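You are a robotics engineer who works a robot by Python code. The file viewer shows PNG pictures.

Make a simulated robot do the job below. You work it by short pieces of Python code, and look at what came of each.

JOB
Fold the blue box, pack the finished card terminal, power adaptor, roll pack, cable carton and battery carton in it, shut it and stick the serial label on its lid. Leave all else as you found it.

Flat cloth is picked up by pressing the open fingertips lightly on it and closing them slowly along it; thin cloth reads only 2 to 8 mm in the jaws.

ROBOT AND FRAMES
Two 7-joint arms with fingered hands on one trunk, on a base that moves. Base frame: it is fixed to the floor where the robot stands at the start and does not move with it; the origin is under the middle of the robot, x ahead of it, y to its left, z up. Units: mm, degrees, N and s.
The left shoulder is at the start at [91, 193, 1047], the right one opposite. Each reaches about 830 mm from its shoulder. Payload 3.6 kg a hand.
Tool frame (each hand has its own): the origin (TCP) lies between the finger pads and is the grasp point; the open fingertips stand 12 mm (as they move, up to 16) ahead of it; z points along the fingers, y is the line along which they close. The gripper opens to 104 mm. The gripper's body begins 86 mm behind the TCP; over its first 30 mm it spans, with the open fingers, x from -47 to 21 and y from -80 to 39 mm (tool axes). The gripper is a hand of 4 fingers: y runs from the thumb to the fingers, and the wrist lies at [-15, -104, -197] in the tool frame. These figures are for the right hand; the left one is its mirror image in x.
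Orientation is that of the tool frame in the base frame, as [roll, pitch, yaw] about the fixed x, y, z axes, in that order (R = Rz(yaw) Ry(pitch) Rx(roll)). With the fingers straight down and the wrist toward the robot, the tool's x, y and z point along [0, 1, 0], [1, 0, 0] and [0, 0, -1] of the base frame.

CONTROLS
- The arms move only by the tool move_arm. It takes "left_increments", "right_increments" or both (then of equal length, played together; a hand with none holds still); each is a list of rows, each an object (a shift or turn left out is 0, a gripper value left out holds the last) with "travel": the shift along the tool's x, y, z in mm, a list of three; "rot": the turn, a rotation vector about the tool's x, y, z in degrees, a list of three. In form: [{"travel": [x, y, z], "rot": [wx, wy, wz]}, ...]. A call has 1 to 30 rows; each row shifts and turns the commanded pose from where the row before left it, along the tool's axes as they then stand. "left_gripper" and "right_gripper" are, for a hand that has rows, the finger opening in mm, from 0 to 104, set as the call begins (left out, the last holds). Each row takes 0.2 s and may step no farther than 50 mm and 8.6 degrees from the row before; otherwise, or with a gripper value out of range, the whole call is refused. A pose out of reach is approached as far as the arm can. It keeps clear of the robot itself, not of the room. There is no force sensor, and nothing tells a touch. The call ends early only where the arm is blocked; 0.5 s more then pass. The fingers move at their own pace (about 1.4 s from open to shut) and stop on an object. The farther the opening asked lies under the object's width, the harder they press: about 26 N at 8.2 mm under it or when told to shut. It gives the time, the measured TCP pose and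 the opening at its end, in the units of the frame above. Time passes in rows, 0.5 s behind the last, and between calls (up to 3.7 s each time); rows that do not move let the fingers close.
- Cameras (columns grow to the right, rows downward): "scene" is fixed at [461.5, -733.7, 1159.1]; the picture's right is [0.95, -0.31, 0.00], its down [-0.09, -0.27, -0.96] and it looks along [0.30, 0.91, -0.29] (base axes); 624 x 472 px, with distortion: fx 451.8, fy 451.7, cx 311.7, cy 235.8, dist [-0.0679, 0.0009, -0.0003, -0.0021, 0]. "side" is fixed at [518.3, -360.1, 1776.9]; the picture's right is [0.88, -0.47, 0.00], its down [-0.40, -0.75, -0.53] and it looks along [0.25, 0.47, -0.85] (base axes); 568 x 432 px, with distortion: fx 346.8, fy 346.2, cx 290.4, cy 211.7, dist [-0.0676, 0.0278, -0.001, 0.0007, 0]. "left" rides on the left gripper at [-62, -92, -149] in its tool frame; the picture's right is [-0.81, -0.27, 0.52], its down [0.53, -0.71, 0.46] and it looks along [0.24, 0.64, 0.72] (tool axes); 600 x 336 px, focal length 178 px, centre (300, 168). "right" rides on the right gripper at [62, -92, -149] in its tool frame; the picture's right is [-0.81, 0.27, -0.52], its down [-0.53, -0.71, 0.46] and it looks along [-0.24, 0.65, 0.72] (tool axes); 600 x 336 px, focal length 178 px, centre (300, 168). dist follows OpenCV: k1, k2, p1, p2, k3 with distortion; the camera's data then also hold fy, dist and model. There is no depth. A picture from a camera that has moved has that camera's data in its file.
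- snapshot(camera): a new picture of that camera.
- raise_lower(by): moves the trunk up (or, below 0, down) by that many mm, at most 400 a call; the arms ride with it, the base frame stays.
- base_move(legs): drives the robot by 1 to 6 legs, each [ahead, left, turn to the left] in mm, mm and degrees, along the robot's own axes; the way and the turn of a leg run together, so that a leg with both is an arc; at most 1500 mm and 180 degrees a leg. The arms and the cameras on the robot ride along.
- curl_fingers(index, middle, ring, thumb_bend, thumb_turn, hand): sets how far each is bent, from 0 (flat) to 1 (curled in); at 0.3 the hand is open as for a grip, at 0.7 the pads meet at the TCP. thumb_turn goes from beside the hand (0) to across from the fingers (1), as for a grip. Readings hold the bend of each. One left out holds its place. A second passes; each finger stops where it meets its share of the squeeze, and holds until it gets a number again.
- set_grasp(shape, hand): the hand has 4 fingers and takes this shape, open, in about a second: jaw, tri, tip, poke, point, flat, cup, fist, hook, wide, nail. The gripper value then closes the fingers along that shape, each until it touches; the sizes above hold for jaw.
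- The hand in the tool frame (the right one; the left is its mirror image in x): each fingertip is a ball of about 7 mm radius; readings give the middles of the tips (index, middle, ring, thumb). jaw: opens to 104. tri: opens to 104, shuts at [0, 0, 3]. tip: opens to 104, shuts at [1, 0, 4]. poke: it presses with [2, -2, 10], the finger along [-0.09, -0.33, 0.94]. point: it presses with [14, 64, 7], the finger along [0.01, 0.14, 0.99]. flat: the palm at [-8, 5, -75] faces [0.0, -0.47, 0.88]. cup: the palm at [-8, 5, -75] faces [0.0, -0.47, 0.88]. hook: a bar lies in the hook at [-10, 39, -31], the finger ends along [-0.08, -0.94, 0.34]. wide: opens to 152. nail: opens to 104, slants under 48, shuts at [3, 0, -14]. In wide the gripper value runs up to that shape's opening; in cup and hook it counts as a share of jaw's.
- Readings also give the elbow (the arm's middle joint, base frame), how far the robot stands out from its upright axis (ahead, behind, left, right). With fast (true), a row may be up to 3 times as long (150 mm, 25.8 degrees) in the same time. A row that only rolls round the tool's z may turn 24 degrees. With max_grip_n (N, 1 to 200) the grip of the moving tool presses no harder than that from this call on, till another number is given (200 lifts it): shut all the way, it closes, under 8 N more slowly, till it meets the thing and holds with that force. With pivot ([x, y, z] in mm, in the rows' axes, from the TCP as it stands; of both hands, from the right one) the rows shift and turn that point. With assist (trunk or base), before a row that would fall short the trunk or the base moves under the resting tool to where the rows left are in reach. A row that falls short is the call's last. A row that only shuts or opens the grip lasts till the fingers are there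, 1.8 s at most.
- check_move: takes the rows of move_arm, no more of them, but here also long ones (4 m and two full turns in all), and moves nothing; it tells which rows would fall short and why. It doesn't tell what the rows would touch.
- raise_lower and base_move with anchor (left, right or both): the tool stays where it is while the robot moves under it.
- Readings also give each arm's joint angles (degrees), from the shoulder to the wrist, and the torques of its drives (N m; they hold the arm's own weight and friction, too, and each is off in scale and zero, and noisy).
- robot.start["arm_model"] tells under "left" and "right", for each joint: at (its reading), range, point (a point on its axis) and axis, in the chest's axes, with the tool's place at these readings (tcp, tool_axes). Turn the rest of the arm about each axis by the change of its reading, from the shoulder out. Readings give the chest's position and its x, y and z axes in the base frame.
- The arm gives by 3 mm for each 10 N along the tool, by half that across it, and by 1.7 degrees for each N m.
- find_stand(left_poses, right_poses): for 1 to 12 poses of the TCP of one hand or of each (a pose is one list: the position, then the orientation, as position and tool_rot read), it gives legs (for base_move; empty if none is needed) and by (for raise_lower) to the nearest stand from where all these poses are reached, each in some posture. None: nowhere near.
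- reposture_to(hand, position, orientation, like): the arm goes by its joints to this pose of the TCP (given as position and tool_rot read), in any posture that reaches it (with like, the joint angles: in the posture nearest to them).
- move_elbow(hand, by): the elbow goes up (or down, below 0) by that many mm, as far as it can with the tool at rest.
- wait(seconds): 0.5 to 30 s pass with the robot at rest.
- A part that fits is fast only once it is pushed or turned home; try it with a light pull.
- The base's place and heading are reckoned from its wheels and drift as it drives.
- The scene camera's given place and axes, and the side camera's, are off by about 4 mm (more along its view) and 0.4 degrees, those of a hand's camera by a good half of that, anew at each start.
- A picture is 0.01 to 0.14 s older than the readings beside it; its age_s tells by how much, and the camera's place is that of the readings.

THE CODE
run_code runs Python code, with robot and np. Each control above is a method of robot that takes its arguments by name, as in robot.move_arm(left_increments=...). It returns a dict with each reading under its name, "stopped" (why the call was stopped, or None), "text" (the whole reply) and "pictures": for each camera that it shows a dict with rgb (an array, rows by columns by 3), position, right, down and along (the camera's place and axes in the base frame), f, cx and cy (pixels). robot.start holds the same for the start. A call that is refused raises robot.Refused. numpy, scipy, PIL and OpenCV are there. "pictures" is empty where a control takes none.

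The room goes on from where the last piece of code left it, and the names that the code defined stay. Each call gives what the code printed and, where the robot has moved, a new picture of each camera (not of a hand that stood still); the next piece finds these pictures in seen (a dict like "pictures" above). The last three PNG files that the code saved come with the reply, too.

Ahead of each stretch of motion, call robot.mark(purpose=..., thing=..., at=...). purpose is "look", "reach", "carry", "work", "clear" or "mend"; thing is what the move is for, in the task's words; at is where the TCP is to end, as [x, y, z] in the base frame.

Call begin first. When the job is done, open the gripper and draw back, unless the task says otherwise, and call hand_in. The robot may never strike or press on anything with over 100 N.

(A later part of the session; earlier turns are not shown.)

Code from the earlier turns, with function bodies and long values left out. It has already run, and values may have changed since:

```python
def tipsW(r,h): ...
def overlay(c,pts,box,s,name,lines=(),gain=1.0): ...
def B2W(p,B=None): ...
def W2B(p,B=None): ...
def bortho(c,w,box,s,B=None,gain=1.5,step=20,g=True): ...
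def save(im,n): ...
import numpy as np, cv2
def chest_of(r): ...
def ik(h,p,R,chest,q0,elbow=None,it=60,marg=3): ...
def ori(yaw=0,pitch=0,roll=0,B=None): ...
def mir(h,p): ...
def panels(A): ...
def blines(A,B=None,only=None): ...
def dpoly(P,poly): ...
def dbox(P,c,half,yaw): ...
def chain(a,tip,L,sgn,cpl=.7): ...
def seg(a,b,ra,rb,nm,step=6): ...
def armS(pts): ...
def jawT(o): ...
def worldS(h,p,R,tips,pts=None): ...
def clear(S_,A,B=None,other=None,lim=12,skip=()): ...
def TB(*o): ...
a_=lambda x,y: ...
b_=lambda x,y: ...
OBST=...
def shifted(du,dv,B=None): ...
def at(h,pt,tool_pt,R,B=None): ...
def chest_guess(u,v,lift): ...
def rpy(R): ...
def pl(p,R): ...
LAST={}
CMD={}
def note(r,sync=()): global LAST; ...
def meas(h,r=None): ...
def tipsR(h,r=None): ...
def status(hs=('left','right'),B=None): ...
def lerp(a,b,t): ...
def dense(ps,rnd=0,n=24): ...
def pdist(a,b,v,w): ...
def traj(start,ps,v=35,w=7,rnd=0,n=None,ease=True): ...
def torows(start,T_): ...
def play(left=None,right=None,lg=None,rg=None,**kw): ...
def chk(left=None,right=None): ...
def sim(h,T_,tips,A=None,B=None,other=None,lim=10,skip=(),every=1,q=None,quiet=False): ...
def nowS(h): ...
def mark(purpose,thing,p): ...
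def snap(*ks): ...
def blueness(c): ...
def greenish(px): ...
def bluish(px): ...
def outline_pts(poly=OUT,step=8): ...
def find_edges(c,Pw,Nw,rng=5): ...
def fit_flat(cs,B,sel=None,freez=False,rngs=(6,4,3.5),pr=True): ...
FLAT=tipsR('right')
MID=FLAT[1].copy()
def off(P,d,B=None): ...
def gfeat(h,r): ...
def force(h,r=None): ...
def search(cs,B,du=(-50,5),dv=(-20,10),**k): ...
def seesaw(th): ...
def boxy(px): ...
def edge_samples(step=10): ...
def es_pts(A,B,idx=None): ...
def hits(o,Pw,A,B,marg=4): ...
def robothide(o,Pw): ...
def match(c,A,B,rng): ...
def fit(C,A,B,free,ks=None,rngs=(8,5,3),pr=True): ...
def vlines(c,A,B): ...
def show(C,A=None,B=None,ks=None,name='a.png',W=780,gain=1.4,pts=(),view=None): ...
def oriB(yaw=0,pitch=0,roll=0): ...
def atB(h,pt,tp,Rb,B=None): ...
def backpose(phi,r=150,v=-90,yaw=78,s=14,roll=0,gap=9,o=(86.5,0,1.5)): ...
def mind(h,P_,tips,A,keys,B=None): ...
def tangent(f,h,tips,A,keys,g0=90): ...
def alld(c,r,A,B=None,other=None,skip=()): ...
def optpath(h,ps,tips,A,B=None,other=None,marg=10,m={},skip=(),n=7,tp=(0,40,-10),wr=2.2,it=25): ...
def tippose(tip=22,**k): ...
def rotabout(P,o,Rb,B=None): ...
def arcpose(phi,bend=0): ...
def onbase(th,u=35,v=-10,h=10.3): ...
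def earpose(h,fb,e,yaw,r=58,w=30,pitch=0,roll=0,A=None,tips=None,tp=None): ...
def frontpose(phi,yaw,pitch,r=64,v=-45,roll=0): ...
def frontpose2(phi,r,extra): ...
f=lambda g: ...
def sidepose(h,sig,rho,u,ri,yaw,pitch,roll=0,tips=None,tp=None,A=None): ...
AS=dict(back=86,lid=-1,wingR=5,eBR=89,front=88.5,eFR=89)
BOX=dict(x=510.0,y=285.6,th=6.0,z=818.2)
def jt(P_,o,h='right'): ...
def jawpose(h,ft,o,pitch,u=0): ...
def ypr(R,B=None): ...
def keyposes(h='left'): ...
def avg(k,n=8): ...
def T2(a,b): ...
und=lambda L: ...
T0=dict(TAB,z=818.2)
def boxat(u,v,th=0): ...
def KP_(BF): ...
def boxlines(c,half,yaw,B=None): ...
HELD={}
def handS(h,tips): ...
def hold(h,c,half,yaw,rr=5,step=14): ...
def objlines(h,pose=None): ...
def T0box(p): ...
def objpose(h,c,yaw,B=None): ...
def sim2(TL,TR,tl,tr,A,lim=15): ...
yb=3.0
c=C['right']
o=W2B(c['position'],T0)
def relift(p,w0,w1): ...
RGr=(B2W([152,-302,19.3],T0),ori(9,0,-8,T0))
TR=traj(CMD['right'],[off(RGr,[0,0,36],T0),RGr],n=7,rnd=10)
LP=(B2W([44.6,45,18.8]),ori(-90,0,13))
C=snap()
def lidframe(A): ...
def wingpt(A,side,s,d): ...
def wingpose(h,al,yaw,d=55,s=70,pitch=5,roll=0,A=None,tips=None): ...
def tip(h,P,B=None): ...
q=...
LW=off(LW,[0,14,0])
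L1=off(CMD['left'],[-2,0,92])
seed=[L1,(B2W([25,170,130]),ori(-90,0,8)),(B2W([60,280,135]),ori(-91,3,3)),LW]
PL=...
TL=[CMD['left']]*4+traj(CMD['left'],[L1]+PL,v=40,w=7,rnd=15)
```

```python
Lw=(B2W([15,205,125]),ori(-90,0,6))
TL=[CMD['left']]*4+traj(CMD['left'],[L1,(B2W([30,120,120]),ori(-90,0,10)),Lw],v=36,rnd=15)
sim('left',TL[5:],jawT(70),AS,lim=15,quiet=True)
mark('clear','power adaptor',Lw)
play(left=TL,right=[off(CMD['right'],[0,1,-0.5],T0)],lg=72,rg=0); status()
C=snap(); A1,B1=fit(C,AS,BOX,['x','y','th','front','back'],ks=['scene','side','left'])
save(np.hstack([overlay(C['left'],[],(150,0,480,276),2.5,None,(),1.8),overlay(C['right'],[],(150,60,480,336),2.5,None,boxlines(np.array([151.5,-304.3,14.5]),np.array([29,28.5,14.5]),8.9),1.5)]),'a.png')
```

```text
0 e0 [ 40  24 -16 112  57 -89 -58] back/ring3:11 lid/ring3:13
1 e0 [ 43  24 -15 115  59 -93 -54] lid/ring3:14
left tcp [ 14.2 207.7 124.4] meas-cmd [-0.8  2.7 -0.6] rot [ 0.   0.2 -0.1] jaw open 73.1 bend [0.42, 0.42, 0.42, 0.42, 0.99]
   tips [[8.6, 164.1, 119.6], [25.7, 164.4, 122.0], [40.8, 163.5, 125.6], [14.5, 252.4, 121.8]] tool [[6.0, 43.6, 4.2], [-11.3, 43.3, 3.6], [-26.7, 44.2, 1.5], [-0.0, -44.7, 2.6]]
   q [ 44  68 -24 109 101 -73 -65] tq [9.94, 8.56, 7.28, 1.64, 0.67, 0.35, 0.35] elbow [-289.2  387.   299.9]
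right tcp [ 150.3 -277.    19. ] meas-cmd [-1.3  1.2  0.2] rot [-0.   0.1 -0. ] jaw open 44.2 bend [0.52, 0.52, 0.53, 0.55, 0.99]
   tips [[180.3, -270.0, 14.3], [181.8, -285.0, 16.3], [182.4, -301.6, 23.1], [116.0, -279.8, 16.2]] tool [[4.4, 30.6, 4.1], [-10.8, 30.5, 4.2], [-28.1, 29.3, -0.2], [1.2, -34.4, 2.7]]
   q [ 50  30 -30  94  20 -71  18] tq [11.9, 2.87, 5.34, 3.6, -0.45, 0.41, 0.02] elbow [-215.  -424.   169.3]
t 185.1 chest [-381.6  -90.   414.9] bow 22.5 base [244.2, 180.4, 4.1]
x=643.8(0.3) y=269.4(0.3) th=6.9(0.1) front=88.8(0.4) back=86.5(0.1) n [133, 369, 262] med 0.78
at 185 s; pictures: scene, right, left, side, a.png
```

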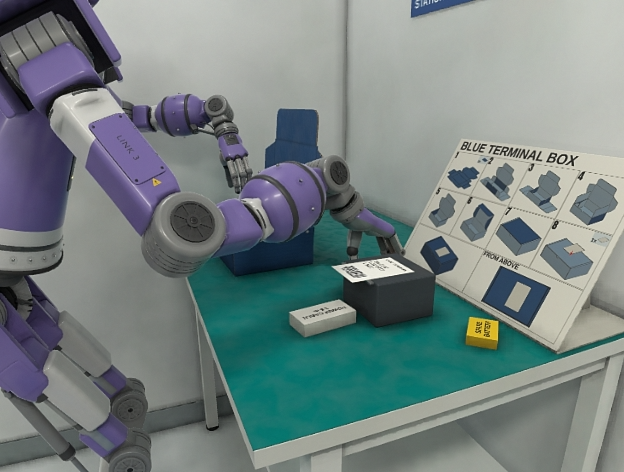

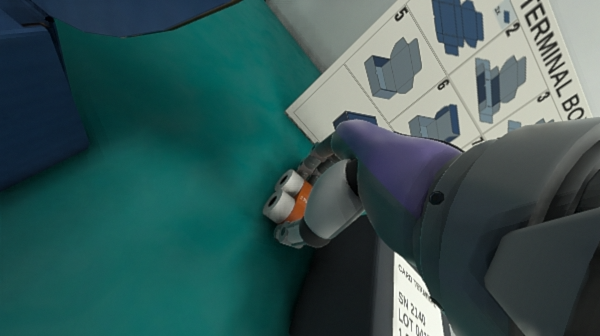

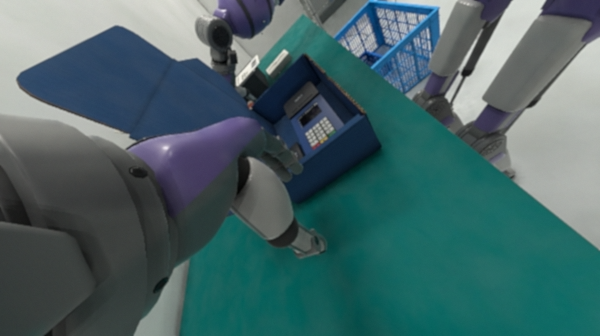

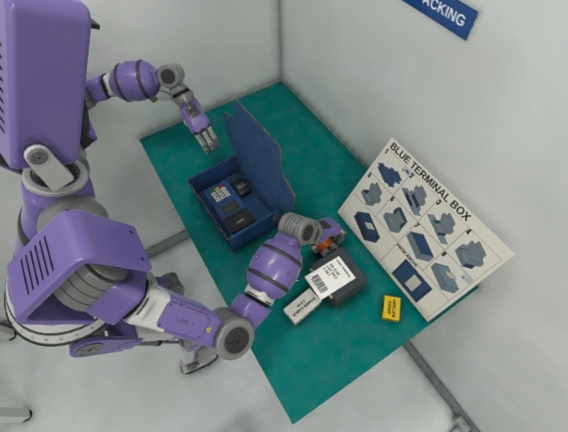

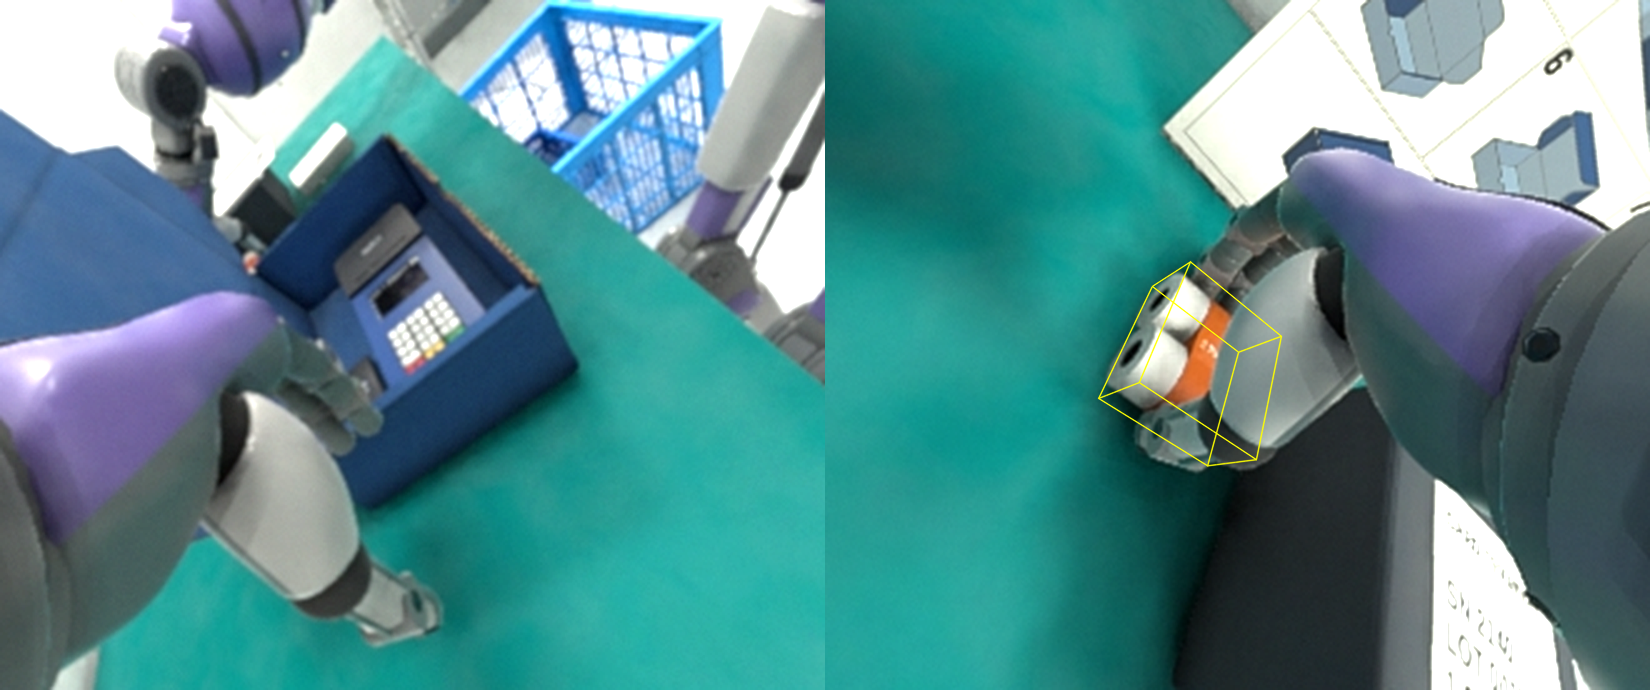

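```python
hold('right',np.array([150,-304.3,14.5]),(29,28.5,14.5),8.9,rr=7); del OBST['rolls']
RP=objpose('right',[53.5,-53,17.5],90); print(W2B(RP[0]),ypr(RP[1]))
sim('right',[off(RP,[0,0,z]) for z in(100,60,30,0)],jawT(62),AS,lim=16)
RHv=off(RP,[-2,0,92])
R1=off(CMD['right'],[-3,2,50],T0)
seed=[R1,(B2W([70,-300,115],T0),ori(25,0,-8,T0)),(B2W([0,-220,130],T0),ori(55,0,-8,T0)),(B2W([10,-130,125],T0),ori(82,0,-8,T0)),RHv]
PR=optpath('right',seed,jawT(56),AS,marg=22,m=dict(sideR=16,innerR=16,eFR=12,eBR=12,lid=14,back=14,wingR=22),n=7)
TR=[off(CMD['right'],[0,0,8])]; TR+=traj(TR[0],[R1]+PR,v=36,w=7.2,rnd=20)
for p in TR: print(np.round(W2B(p[0],T0)),ypr(p[1],T0))
sim('right',TR,jawT(56),AS,other=nowS('left'),lim=20); chk(None,TR)
```

```text
[ 49.2 -51.7  22. ] [90. -0. -8.]
0 e0 [ 57  11 -29 104  56 -97 -47] lid/ring3:9
1 e0 [ 53  11 -29 101  53 -93 -52] lid/ring3:6 back/ring3:6
2 e0 [ 50  11 -30  98  52 -89 -55] back/ring3:4 terminal/held:5 wingR/wrist:6 lid/ring2:7 innerR/thumb2:13
3 e0 [ 48  11 -31  95  51 -85 -58] base/held:0 wingR/wrist:2 back/ring3:3 table/held:3 terminal/held:5 lid/palm:7 innerR/thumb1:10 adaptor/middle2:11 eBR/thumb1:14
[ 152. -301.   27.] [ 9.  0. -8.]
[ 151. -300.   44.] [ 9.  0. -8.]
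[ 135. -295.   70.] [11.  1. -8.]
[ 102. -286.   74.] [17.  3. -8.]
[  71. -278.   78.] [23.  4. -8.]
[  43. -269.   84.] [29.  6. -9.]
[  22. -258.   91.] [ 36.   6. -10.]
[   9. -244.   99.] [ 43.   6. -10.]
[   3. -227.  107.] [ 50.   5. -11.]
[   2. -208.  113.] [ 56.   4. -11.]
[   5. -187.  117.] [ 63.   3. -11.]
[  11. -165.  119.] [ 70.   2. -10.]
[  17. -141.  119.] [ 77.   1. -10.]
[  25. -115.  118.] [84.  0. -9.]
[ 33. -89. 115.] [91.  0. -8.]
[ 36. -80. 114.] [93. -0. -8.]
0 e0 [ 46  22 -19  94  15 -74   8] table/held:7 printer/held:14
1 e0 [ 47  22 -19  97  16 -77   8] printer/held:15
2 e0 [ 46  23 -17 104  18 -82   7] printer/held:19
3 e0 [ 40  25 -15 113  20 -81   4] 
4 e0 [ 34  26 -12 120  24 -80  -1] 
5 e0 [ 29  27 -10 126  28 -80  -6] 
6 e0 [ 26  28  -8 130  32 -80 -12] wingR/middle1:19
7 e0 [ 26  27  -8 132  36 -82 -16] 
8 e0 [ 29  27 -10 132  40 -85 -20] 
9 e0 [ 33  26 -13 131  43 -88 -24] sideR/held:18
10 e0 [ 37  24 -16 128  46 -91 -27] sideR/held:15 innerR/held:16
11 e0 [ 42  22 -19 124  49 -93 -31] sideR/held:16 innerR/held:16
12 e0 [ 46  19 -22 119  51 -94 -36] innerR/held:16 sideR/held:16 eBR/held:20
13 e0 [ 50  16 -25 113  53 -95 -40] lid/ring2:18 innerR/held:18
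14 e0 [ 54  12 -28 106  54 -96 -46] lid/ring3:13
15 e0 [ 55  11 -29 104  55 -96 -48] lid/ring3:11 back/held:19
right check: every row is in reach
right fingertips at the last pose, as now bent (base frame): [[686.0, 256.0, 926.0], [702.0, 257.0, 928.0], [718.0, 259.0, 934.0], [698.0, 192.0, 928.0]]
at 185 s; pictures: scene, side
```

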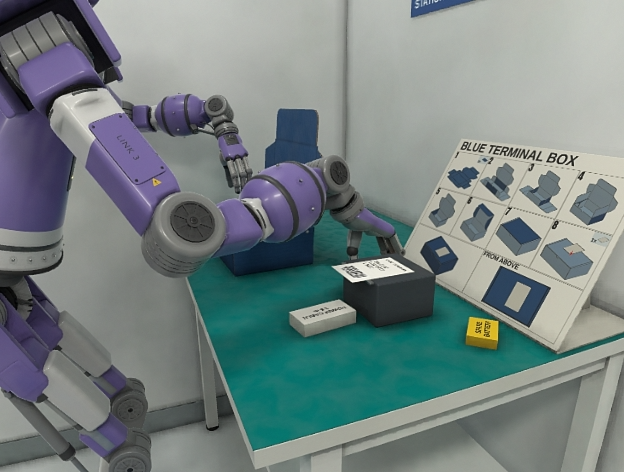

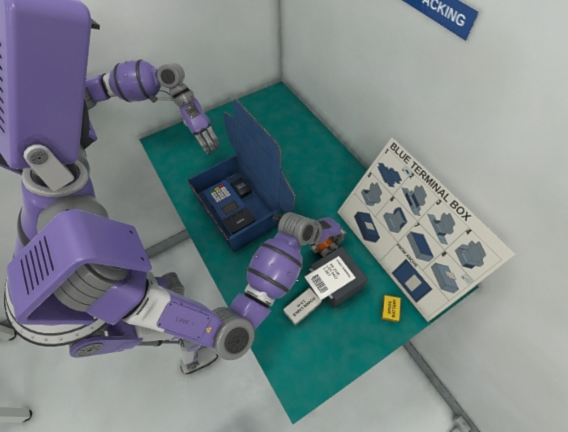

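```python
mark('carry','roll pack',RHv)
play(right=TR); status(('right',))
C=snap(); A1,B1=fit(C,AS,BOX,['x','y','th'],ks=['scene','side','left','right'])
save(np.hstack([bortho(C['right'],41,(-110,110,-150,150),3,BOX,1.8),overlay(C['right'],[],(130,60,460,336),660/276,None,objlines('right'),1.8)[:660]]),'a.png')
save(np.hstack([bortho(C['right'],3,(-10,110,-150,150),3,BOX,2.2),overlay(C['left'],[],(230,50,350,140),4,None,objlines('right'),1.8)[:360]]),'b.png')
```

```text
right tcp [ 43.9 -47.  113.1] meas-cmd [-3.3  4.7 -0.9] rot [-0.1 -0.   0.3] jaw open 43.2 bend [0.52, 0.52, 0.52, 0.55, 1.0]
   tips [[38.2, -16.7, 108.2], [55.0, -16.4, 110.3], [71.5, -17.5, 117.1], [44.1, -80.9, 110.4]] tool [[6.1, 30.3, 4.0], [-10.8, 30.5, 4.2], [-28.1, 29.3, -0.2], [0.4, -33.9, 2.8]]
   q [ 67  24 -48 104  68 -80 -38] tq [11.79, 0.22, 6.32, 2.28, 0.12, 0.58, 0.04] elbow [-143.6 -390.5  209.8]
t 188.7 chest [-381.8  -90.   414.9] bow 22.5 base [244.2, 180.4, 4.1]
x=643.3(0.2) y=269.5(0.2) th=7.4(0.1) n [213, 236, 226, 261] med 1.13
at 189 s; pictures: scene, right, side, a.png, b.png
```

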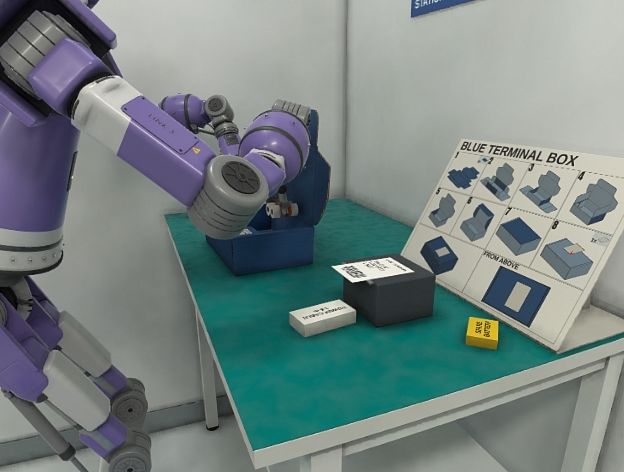

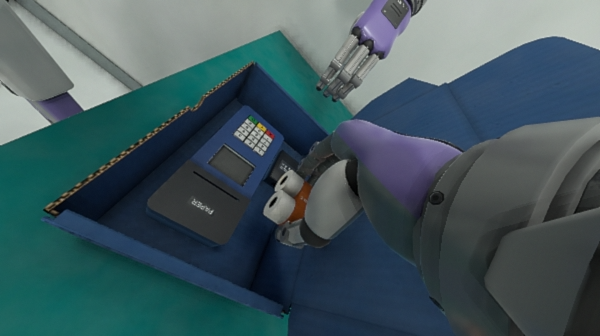

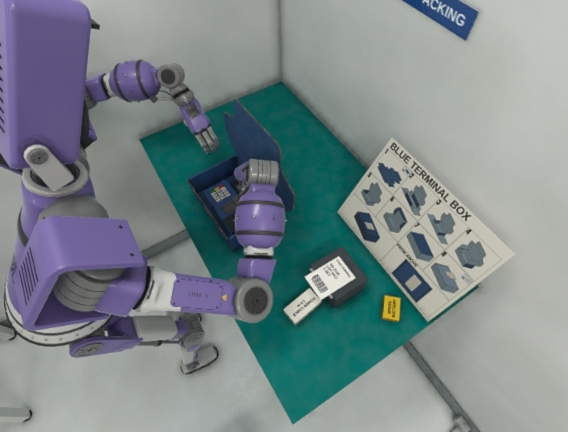

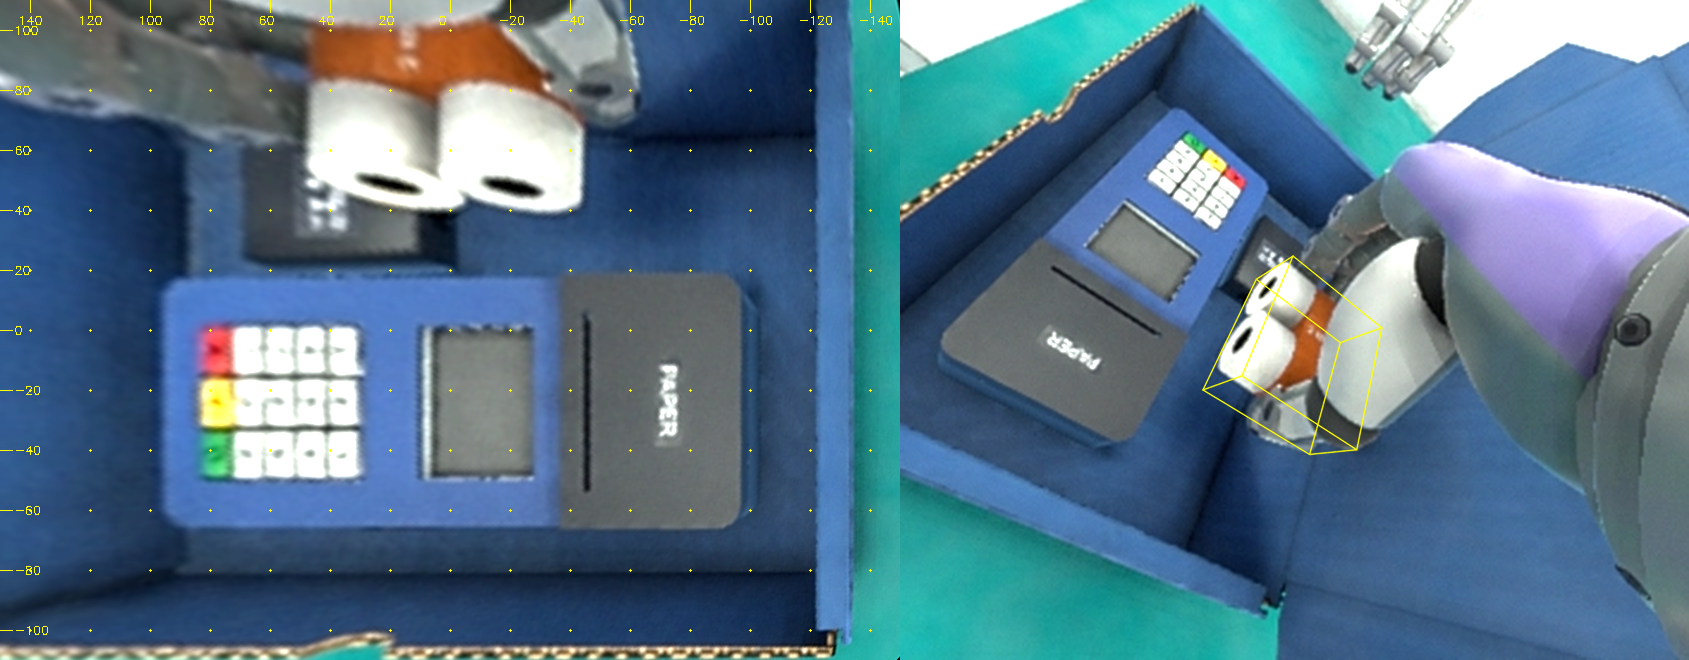

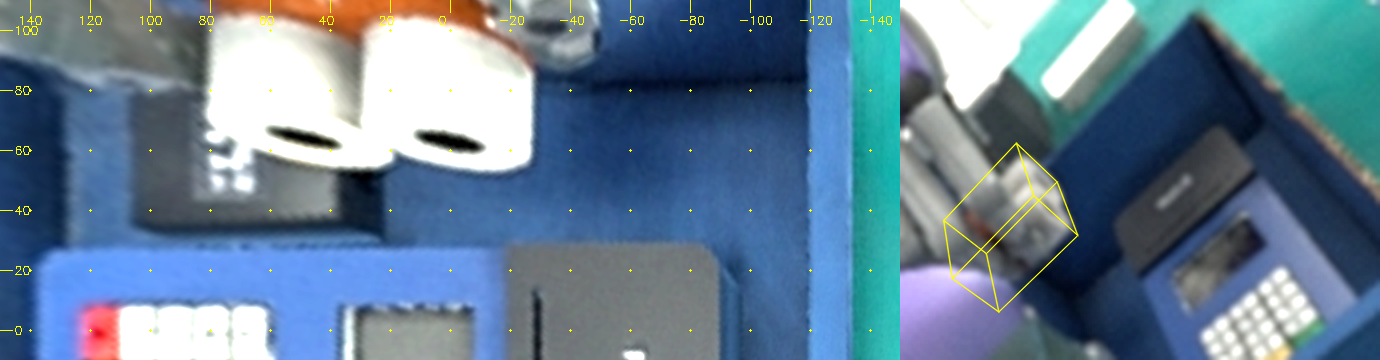

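```python
RP=(B2W([46.6,-57,22]),ori(90.3,0,-8.5))
TR=traj(CMD['right'],[off(RP,[0,0,70]),off(RP,[0,0,44])],n=2,ease=False)+[off(RP,[0,0,z]) for z in(30,18,8,2.5,0)]
mark('carry','roll pack',RP)
play(right=TR); status(('right',))
C=snap(); A1,B1=fit(C,AS,BOX,['x','y','th','lid'],ks=['scene','side','left'])
save(np.hstack([overlay(C['right'],[],(130,60,460,336),2.4,None,(),2.0)[:660],overlay(C['left'],[],(230,40,370,150),6,None,objlines('right'),2)[:660]]),'a.png')
```

```text
right tcp [ 45.1 -55.2  20. ] meas-cmd [-1.5  1.8 -2. ] rot [ 0.  -0.1 -0.3] jaw open 43.2 bend [0.52, 0.52, 0.52, 0.55, 1.0]
   tips [[39.7, -24.9, 15.1], [56.4, -24.7, 17.5], [72.9, -25.9, 24.4], [45.1, -89.1, 17.2]] tool [[6.1, 30.3, 4.0], [-10.8, 30.5, 4.2], [-28.1, 29.3, -0.2], [0.4, -33.9, 2.8]]
   q [ 59  25 -51  97  64 -69 -48] tq [11.77, -0.17, 5.15, 2.64, 0.17, 0.37, -0.05] elbow [-176.1 -391.1  182.4]
t 190.4 chest [-381.8  -89.9  414.9] bow 22.5 base [244.2, 180.4, 4.1]
x=644.1(0.2) y=270.1(0.3) th=7.0(0.1) lid=-1.3(0.1) n [166, 273, 201] med 0.64
at 190 s; pictures: scene, right, side, a.png
```

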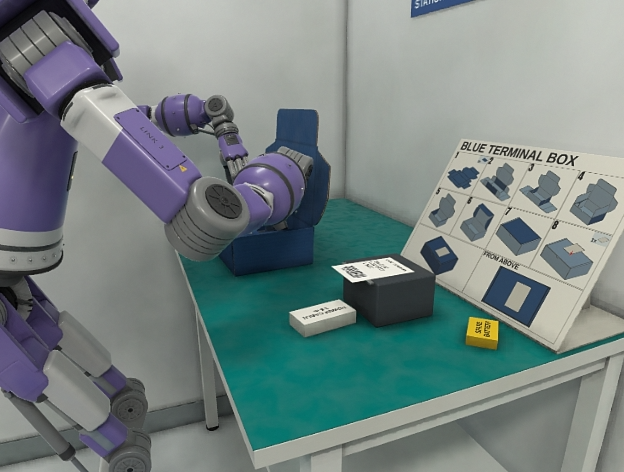

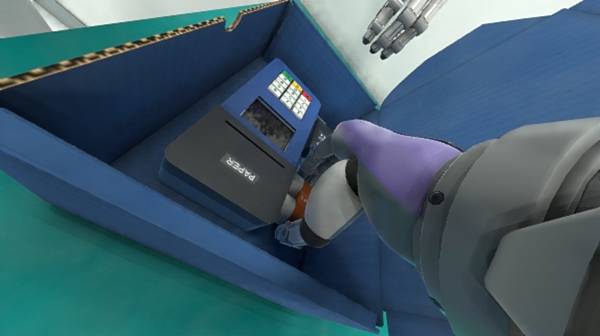

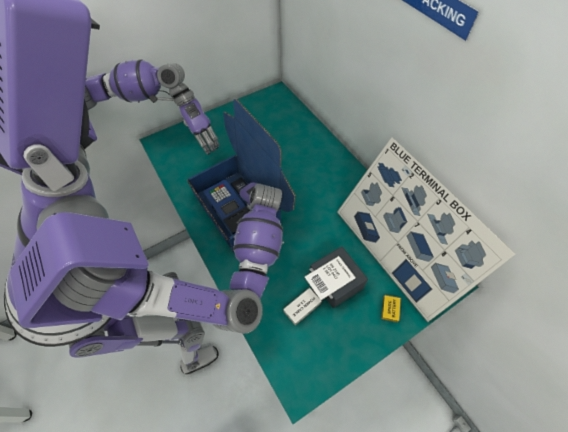

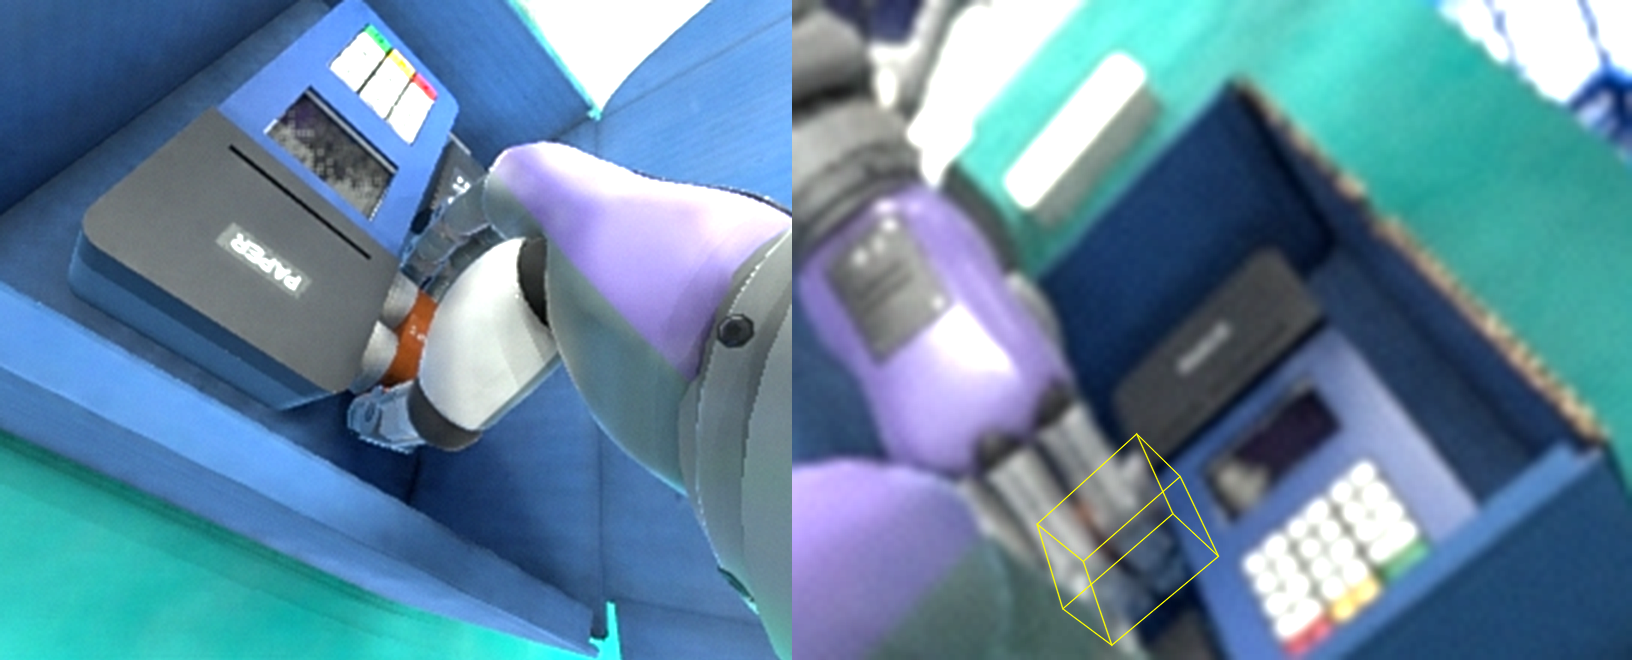

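```python
HELD['right']=None
OBST['rolls']=(tuple(T0box([51.5,-54,17.5])),(28.5,29,14.5),yb)
RGc=(B2W([-21,-426.5,17],T0),ori(98.2,0,0,T0)); RHc=off(RGc,[-8,0,58],T0)
sim('right',[RHc,lerp(RHc,RGc,.5),RGc],jawT(72),AS,lim=25)
R1=off(CMD['right'],[-2,0,92])
seed=[R1,(B2W([-5,-200,120],T0),ori(94,0,-4,T0)),(B2W([-35,-340,100],T0),ori(97,0,0,T0)),RHc]
PR=optpath('right',seed,jawT(68),AS,marg=20,m=dict(sideR=16,innerR=16,eFR=12,eBR=12,lid=12,back=12,wingR=20,label=16),n=6)
TR=[CMD['right']]*4+traj(CMD['right'],[R1]+PR,v=40,w=7,rnd=15)
for p in TR[3:]: print(np.round(W2B(p[0],T0)),ypr(p[1],T0))
sim('right',TR[3:],jawT(68),AS,other=nowS('left'),lim=18); chk(None,TR)
```

```text
0 e0 [  38   43    5   92   81 -112  -86] 
1 e0 [  37   39    6   88   76 -112  -91] cable/middle3:17 label/ring2:21
2 e0 [  37   36    6   84   71 -111  -96] table/middle3:5 cable/middle3:9 label/ring1:12
[ 36. -86.  22.] [93.  0. -8.]
[ 35. -86.  40.] [93.  0. -8.]
[ 34. -86.  77.] [93.  0. -8.]
[ 32. -92. 112.] [93. -0. -8.]
[  25. -127.  113.] [94. -0. -7.]
[  19. -163.  112.] [94. -0. -6.]
[  12. -199.  110.] [95. -0. -6.]
[   5. -235.  106.] [95. -0. -5.]
[  -2. -271.  101.] [96. -0. -4.]
[  -8. -307.   95.] [96. -0. -3.]
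[ -14. -343.   89.] [97. -0. -2.]
[ -21. -378.   83.] [98. -0. -1.]
[ -27. -414.   77.] [98. -0. -0.]
[ -29. -426.   75.] [98. -0.  0.]
0 e0 [ 47  12 -30  96  51 -85 -59] rolls/index3:2 innerR/thumb1:4 wingR/wrist:5 back/ring3:5 base/index3:8 terminal/index2:8 eBR/thumb1:8 table/index3:10 sideR/thumb1:11 lid/palm:11 adaptor/middle2:14
1 e0 [ 48  12 -30  98  52 -87 -57] rolls/index3:3 innerR/thumb1:5 back/ring3:7 wingR/wrist:7 eBR/thumb1:10 terminal/index2:11 lid/ring2:11 sideR/thumb1:12
2 e0 [ 51  12 -29 102  53 -92 -53] back/ring3:10 lid/ring3:10 innerR/thumb2:10 eBR/thumb2:15 sideR/thumb2:16
3 e0 [ 54  12 -28 105  56 -96 -49] lid/ring3:15
4 e0 [ 53  17 -24 108  60 -98 -50] 
5 e0 [  51   21  -20  109   64 -100  -53] 
6 e0 [  48   24  -16  110   68 -102  -56] innerR/index3:16 sideR/index3:16
7 e0 [  46   27  -12  109   71 -104  -60] 
8 e0 [  44   30   -7  108   74 -106  -64] 
9 e0 [  42   32   -3  105   76 -109  -69] 
10 e0 [  40   34    1  102   77 -111  -74] 
11 e0 [  39   37    4   98   79 -112  -79] 
12 e0 [  38   41    5   94   81 -112  -84] 
13 e0 [  38   43    5   92   81 -112  -86] 
right check: every row is in reach
right fingertips at the last pose, as now bent (base frame): [[641.0, -96.0, 888.0], [658.0, -93.0, 888.0], [674.0, -89.0, 892.0], [661.0, -158.0, 889.0]]
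at 190 s; pictures: scene, side
```

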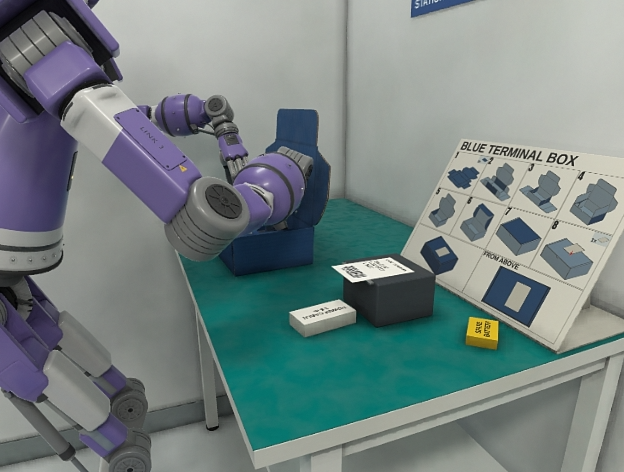

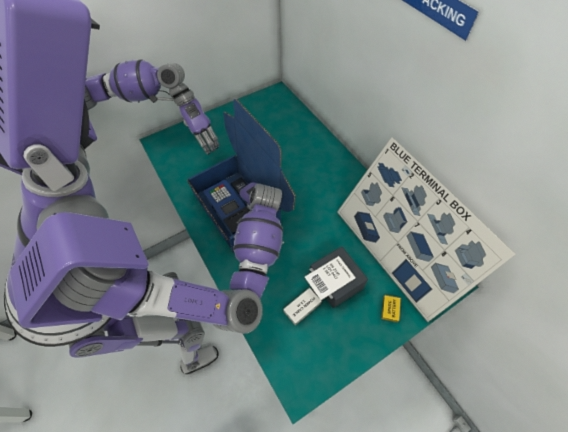

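```python
RGc=(B2W([-19.5,-429.5,18],T0),ori(98.2,0,0,T0)); RHc=off(RGc,[-6,0,52],T0)
TR=[CMD['right']]*4+traj(CMD['right'],[R1]+PR[:-1]+[RHc,off(RGc,[-1,0,14],T0)],v=38,w=7,rnd=15,ease=False)+[off(RGc,[0,0,4]),RGc]
mark('reach','cable carton',RGc)
play(right=TR,rg=69); status(('right',),B=T0)
C=snap(); A1,B1=fit(C,AS,BOX,['x','y','th','lid'],ks=['scene','side','left'])
LLc=boxlines(np.array([-10,-425.5,12.3]),np.array([47.5,25,12.3]),8.2)
save(np.hstack([overlay(C['right'],[],(130,60,460,336),2.4,None,LLc,1.2)[:660],overlay(C['side'],[],(180,150,300,260),6,None,(),2)[:660]]),'a.png')
```

```text
right tcp [ -22.6 -426.7   16.8] meas-cmd [-3.1  2.8 -1.2] rot [-0.   0.1 -0.2] jaw open 69.5 bend [0.43, 0.43, 0.43, 0.43, 0.99]
   tips [[-33.8, -385.2, 13.0], [-17.5, -384.0, 13.8], [-1.0, -381.3, 17.0], [-16.1, -469.2, 13.4]] tool [[5.4, 42.6, 3.8], [-11.0, 41.6, 3.0], [-27.7, 41.9, -0.2], [-0.5, -43.0, 3.4]]
   q [ 44  59 -28  84  99 -85 -94] tq [8.22, 10.29, 6.42, 1.37, 0.5, -0.17, 0.04] elbow [-276.5 -545.8  253.7]
t 195.4 chest [-381.7  -90.   414.9] bow 22.5 base [244.2, 180.4, 4.1]
x=644.0(0.3) y=270.1(0.3) th=6.9(0.1) lid=-1.4(0.1) n [85, 406, 258] med 0.77
at 195 s; pictures: scene, right, side, a.png
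```

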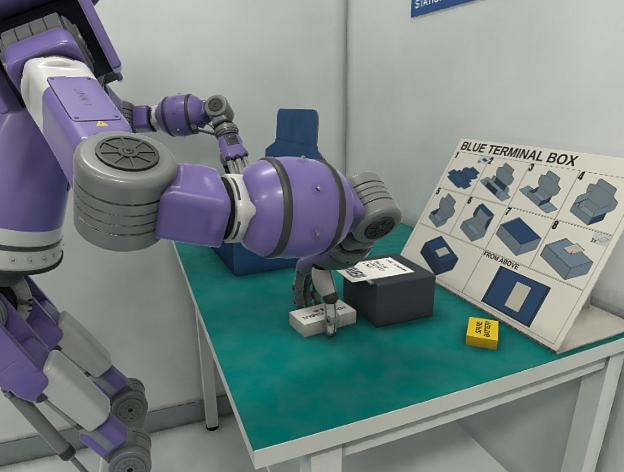

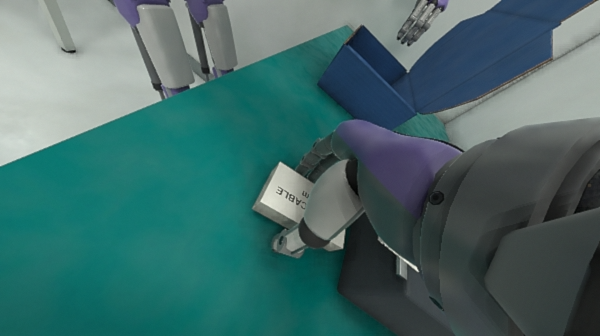

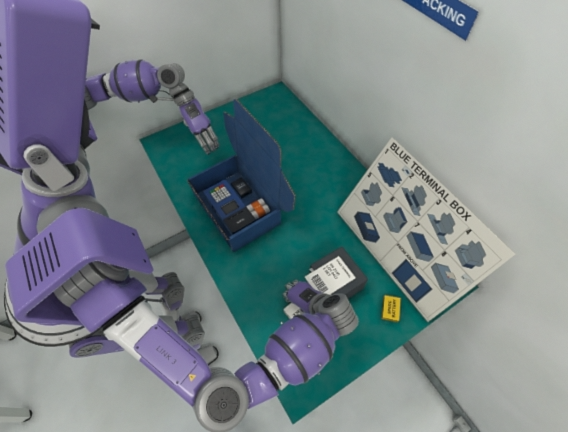

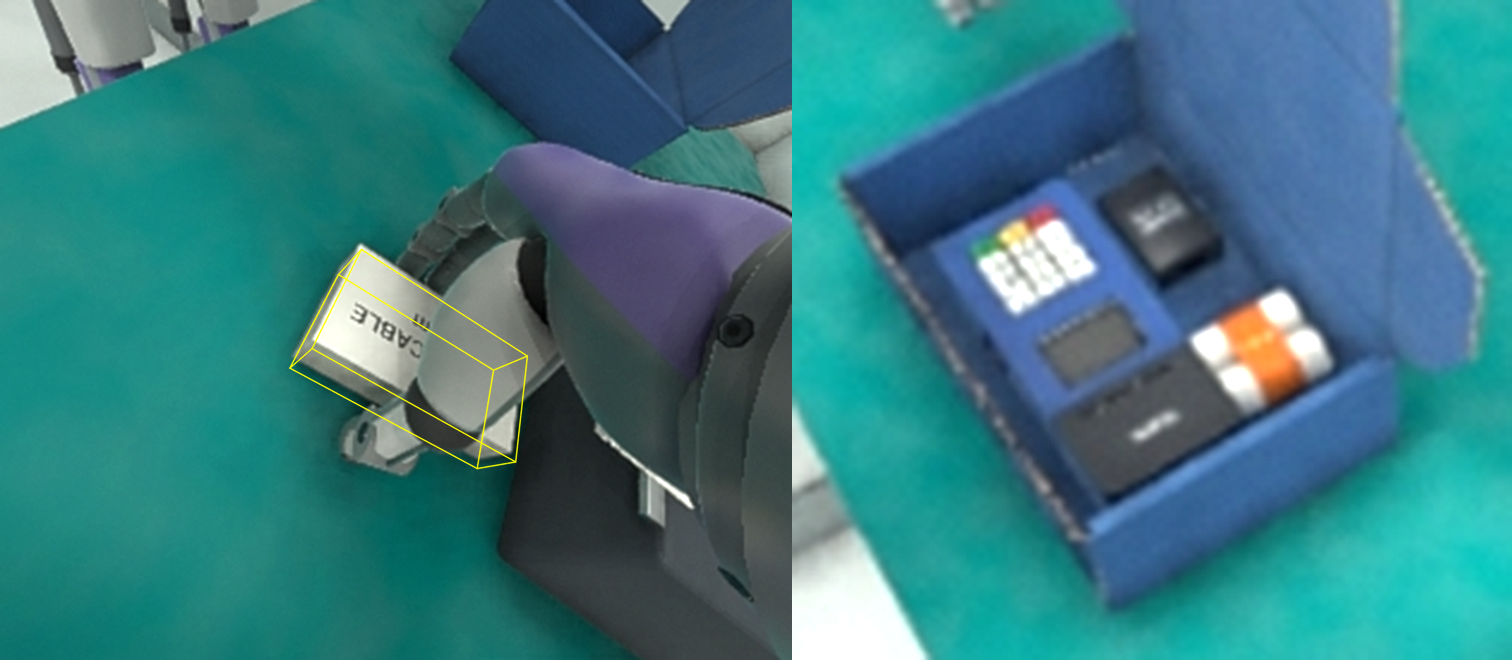

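```python
mark('reach','cable carton',CMD['right'])
play(right=[CMD['right']]*3,rg=0,max_grip_n=15); status(('right',),B=T0)
hold('right',np.array([-11,-424.5,12.3]),(47.5,25,12.3),8.2); del OBST['cable']
RP=objpose('right',[-17,-68,45+12.3],0); print(W2B(RP[0]),ypr(RP[1]))
sim('right',[off(RP,[0,0,z]) for z in(50,25,0)],jawT(62),AS,lim=16)
RHv=off(RP,[0,0,52])
R1=off(CMD['right'],[-12,3,22],T0)
seed=[R1,(B2W([-55,-370,95],T0),ori(96,0,0,T0)),(B2W([-45,-220,122],T0),ori(94,0,0,T0)),RHv]
PR=optpath('right',seed,jawT(48),AS,marg=22,m=dict(sideR=16,innerR=16,eFR=12,eBR=12,front=14,label=20,printer=16),n=6)
TR=[off(CMD['right'],[-2,0,6],T0)]; TR+=traj(TR[0],[R1]+PR,v=36,w=7.2,rnd=20)
for p in TR: print(np.round(W2B(p[0],T0)),ypr(p[1],T0))
sim('right',TR,jawT(48),AS,other=nowS('left'),lim=20); chk(None,TR)
C=snap('right'); overlay(C['right'],[],(200,100,400,300),4,'a.png',objlines('right'),1.2)
```

```text
right tcp [ -22.5 -426.6   17. ] meas-cmd [-3.   2.9 -1. ] rot [-0.   0.1 -0.2] jaw open 43.7 bend [0.54, 0.54, 0.54, 0.54, 1.0]
   tips [[-32.3, -398.9, 13.1], [-15.6, -396.9, 13.2], [0.9, -395.5, 17.1], [-18.7, -457.3, 13.3]] tool [[5.9, 28.8, 3.9], [-10.9, 28.4, 3.8], [-27.5, 27.5, -0.1], [0.5, -30.9, 3.7]]
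   q [ 44  59 -28  84  99 -85 -93] tq [8.26, 9.48, 6.86, 1.04, 0.61, -0.24, 0.02] elbow [-276.5 -545.8  253.7]
t 197.1 chest [-381.7  -90.   414.9] bow 22.5 base [244.2, 180.4, 4.1]
[-28.6 -68.4  62. ] [90. -0.  0.]
0 e0 [  48   15  -27  116   60 -103  -38] 
1 e0 [  45   15  -28  114   58 -100  -42] innerR/thumb3:8 eFR/thumb3:14 sideR/thumb3:14
2 e0 [ 43  15 -28 112  57 -97 -45] innerR/thumb2:-3 terminal/held:-0 eFR/thumb2:2 sideR/thumb2:4 rolls/held:13
[ -21. -430.   24.] [98. -0.  0.]
[ -30. -425.   37.] [98.  0.  0.]
[ -41. -398.   51.] [96.  0.  1.]
[ -50. -368.   63.] [95.  1.  1.]
[ -55. -338.   76.] [93.  0.  1.]
[ -56. -307.   88.] [93.  0.  1.]
[ -55. -275.   99.] [92. -0.  1.]
[ -52. -244.  108.] [92. -0.  1.]
[ -49. -211.  114.] [92. -1.  0.]
[ -46. -178.  117.] [92. -1.  0.]
[ -43. -145.  117.] [92. -0.  0.]
[ -40. -112.  115.] [93. -0.  0.]
[ -39. -101.  114.] [93. -0.  0.]
0 e0 [  38   36    7   84   72 -111  -95] table/held:7 label/ring1:13 printer/held:14
1 e0 [  36   37    7   88   74 -112  -92] table/held:20
2 e0 [  33   36    8   97   76 -112  -84] 
3 e0 [  32   34    8  103   76 -112  -76] label/held:19
4 e0 [  31   33    6  109   77 -111  -69] 
5 e0 [  33   32    2  114   77 -110  -62] 
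6 e0 [  35   31   -2  117   76 -109  -56] 
7 e0 [  38   29   -7  119   74 -108  -51] 
8 e0 [  41   26  -12  120   71 -107  -46] 
9 e0 [  44   23  -17  120   68 -106  -43] innerR/held:16 sideR/held:17 eFR/held:19
10 e0 [  46   20  -22  119   65 -105  -40] sideR/held:17 innerR/held:18 eFR/held:20
11 e0 [  48   16  -26  117   62 -104  -39] 
12 e0 [  48   15  -27  116   61 -103  -38] 
right check: every row is in reach
right fingertips at the last pose, as now bent (base frame): [[612.0, 227.0, 927.0], [629.0, 229.0, 927.0], [646.0, 231.0, 931.0], [624.0, 169.0, 928.0]]
at 197 s; pictures: scene, right, side, a.png
```

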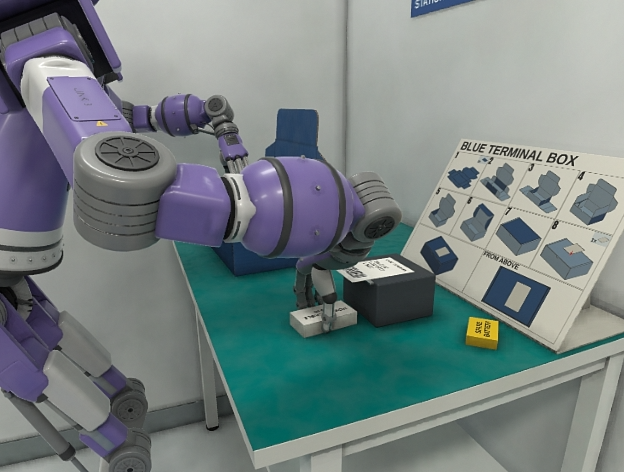

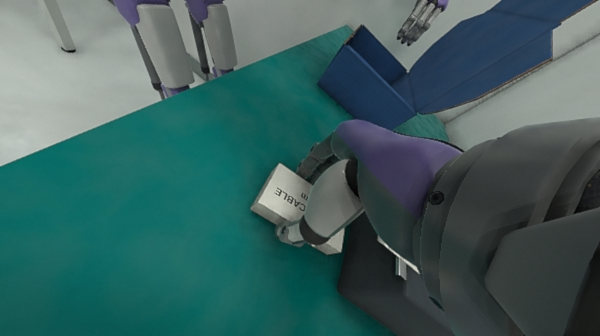

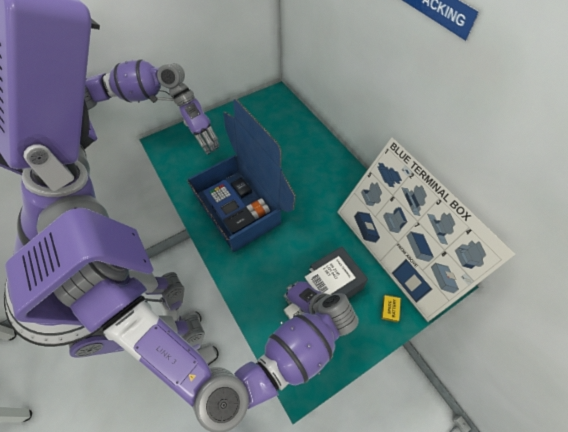

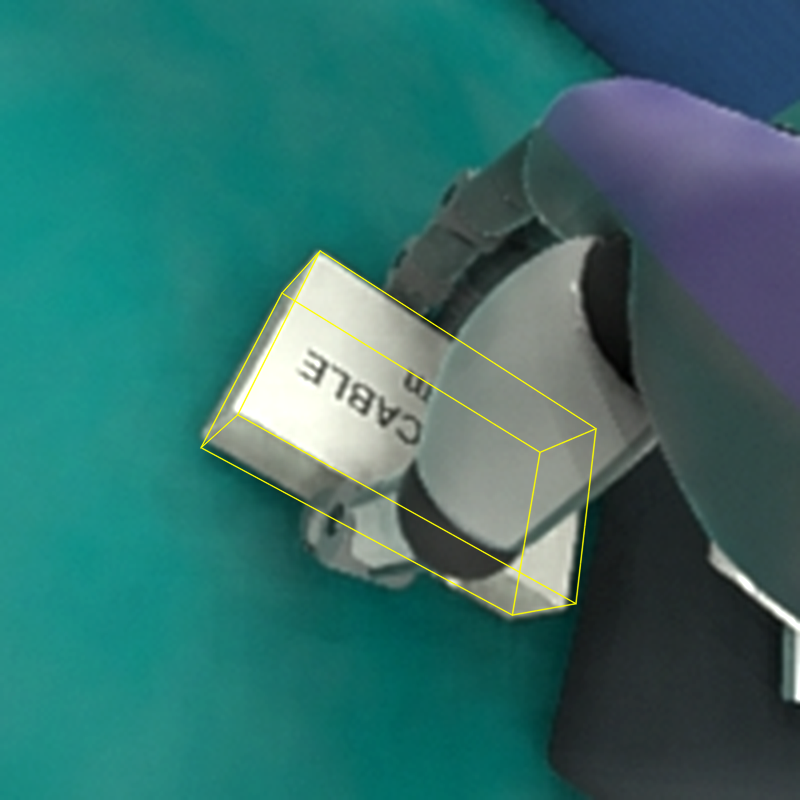

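```python
RP=off(objpose('right',[-17,-61,45+12.3],0),[2,-3,0.8])
RHv=off(RP,[0,-2,50])
TR=[off(CMD['right'],[-2,0,6],T0)]; TR+=traj(TR[0],[R1]+PR[:-1]+[RHv,off(RP,[0,0,12])],v=34,w=7.2,rnd=12,ease=False)+[off(RP,[0,0,4]),off(RP,[0,0,1]),RP]
sim('right',TR,jawT(48),AS,other=nowS('left'),lim=12,quiet=True)
mark('carry','cable carton',RP)
play(right=TR); status(('right',))
C=snap(); A1,B1=fit(C,AS,BOX,['x','y','th','lid'],ks=['scene','side','left'])
save(np.hstack([overlay(C['right'],[],(130,60,460,336),2.4,None,objlines('right'),1.5)[:660],overlay(C['left'],[],(230,40,370,150),6,None,(),2)[:660]]),'a.png')
```

```text
0 e0 [  38   36    7   84   72 -111  -95] table/held:7
12 e0 [ 45  15 -28 113  57 -98 -43] innerR/thumb2:8
13 e0 [ 44  15 -28 112  56 -97 -44] terminal/held:5 innerR/thumb2:6 eFR/thumb2:11
14 e0 [ 44  15 -28 112  56 -97 -45] terminal/held:2 innerR/thumb2:6 eFR/thumb2:11
15 e0 [ 43  15 -29 111  56 -97 -45] terminal/held:1 innerR/thumb2:6 eFR/thumb2:11
right tcp [-29.5 -61.8  61.3] meas-cmd [-2.8  2.6 -1.5] rot [ 0.   0.1 -0.2] jaw open 43.1 bend [0.54, 0.54, 0.55, 0.55, 1.0]
   tips [[-35.2, -33.0, 57.4], [-18.4, -33.5, 57.5], [-1.4, -34.8, 61.8], [-30.2, -92.7, 57.6]] tool [[5.9, 28.8, 3.9], [-10.9, 28.4, 3.8], [-27.9, 27.2, -0.6], [0.5, -30.9, 3.7]]
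   q [ 57  30 -50 112  68 -77 -34] tq [9.98, 1.06, 5.57, 2.78, 0.24, 0.46, -0.01] elbow [-190.9 -420.4  187.4]
t 200.6 chest [-381.9  -90.   415.3] bow 22.5 base [244.2, 180.4, 4.1]
x=644.3(0.2) y=270.2(0.3) th=6.9(0.1) lid=-1.3(0.2) n [182, 260, 237] med 0.60
at 201 s; pictures: scene, right, side, a.png
```

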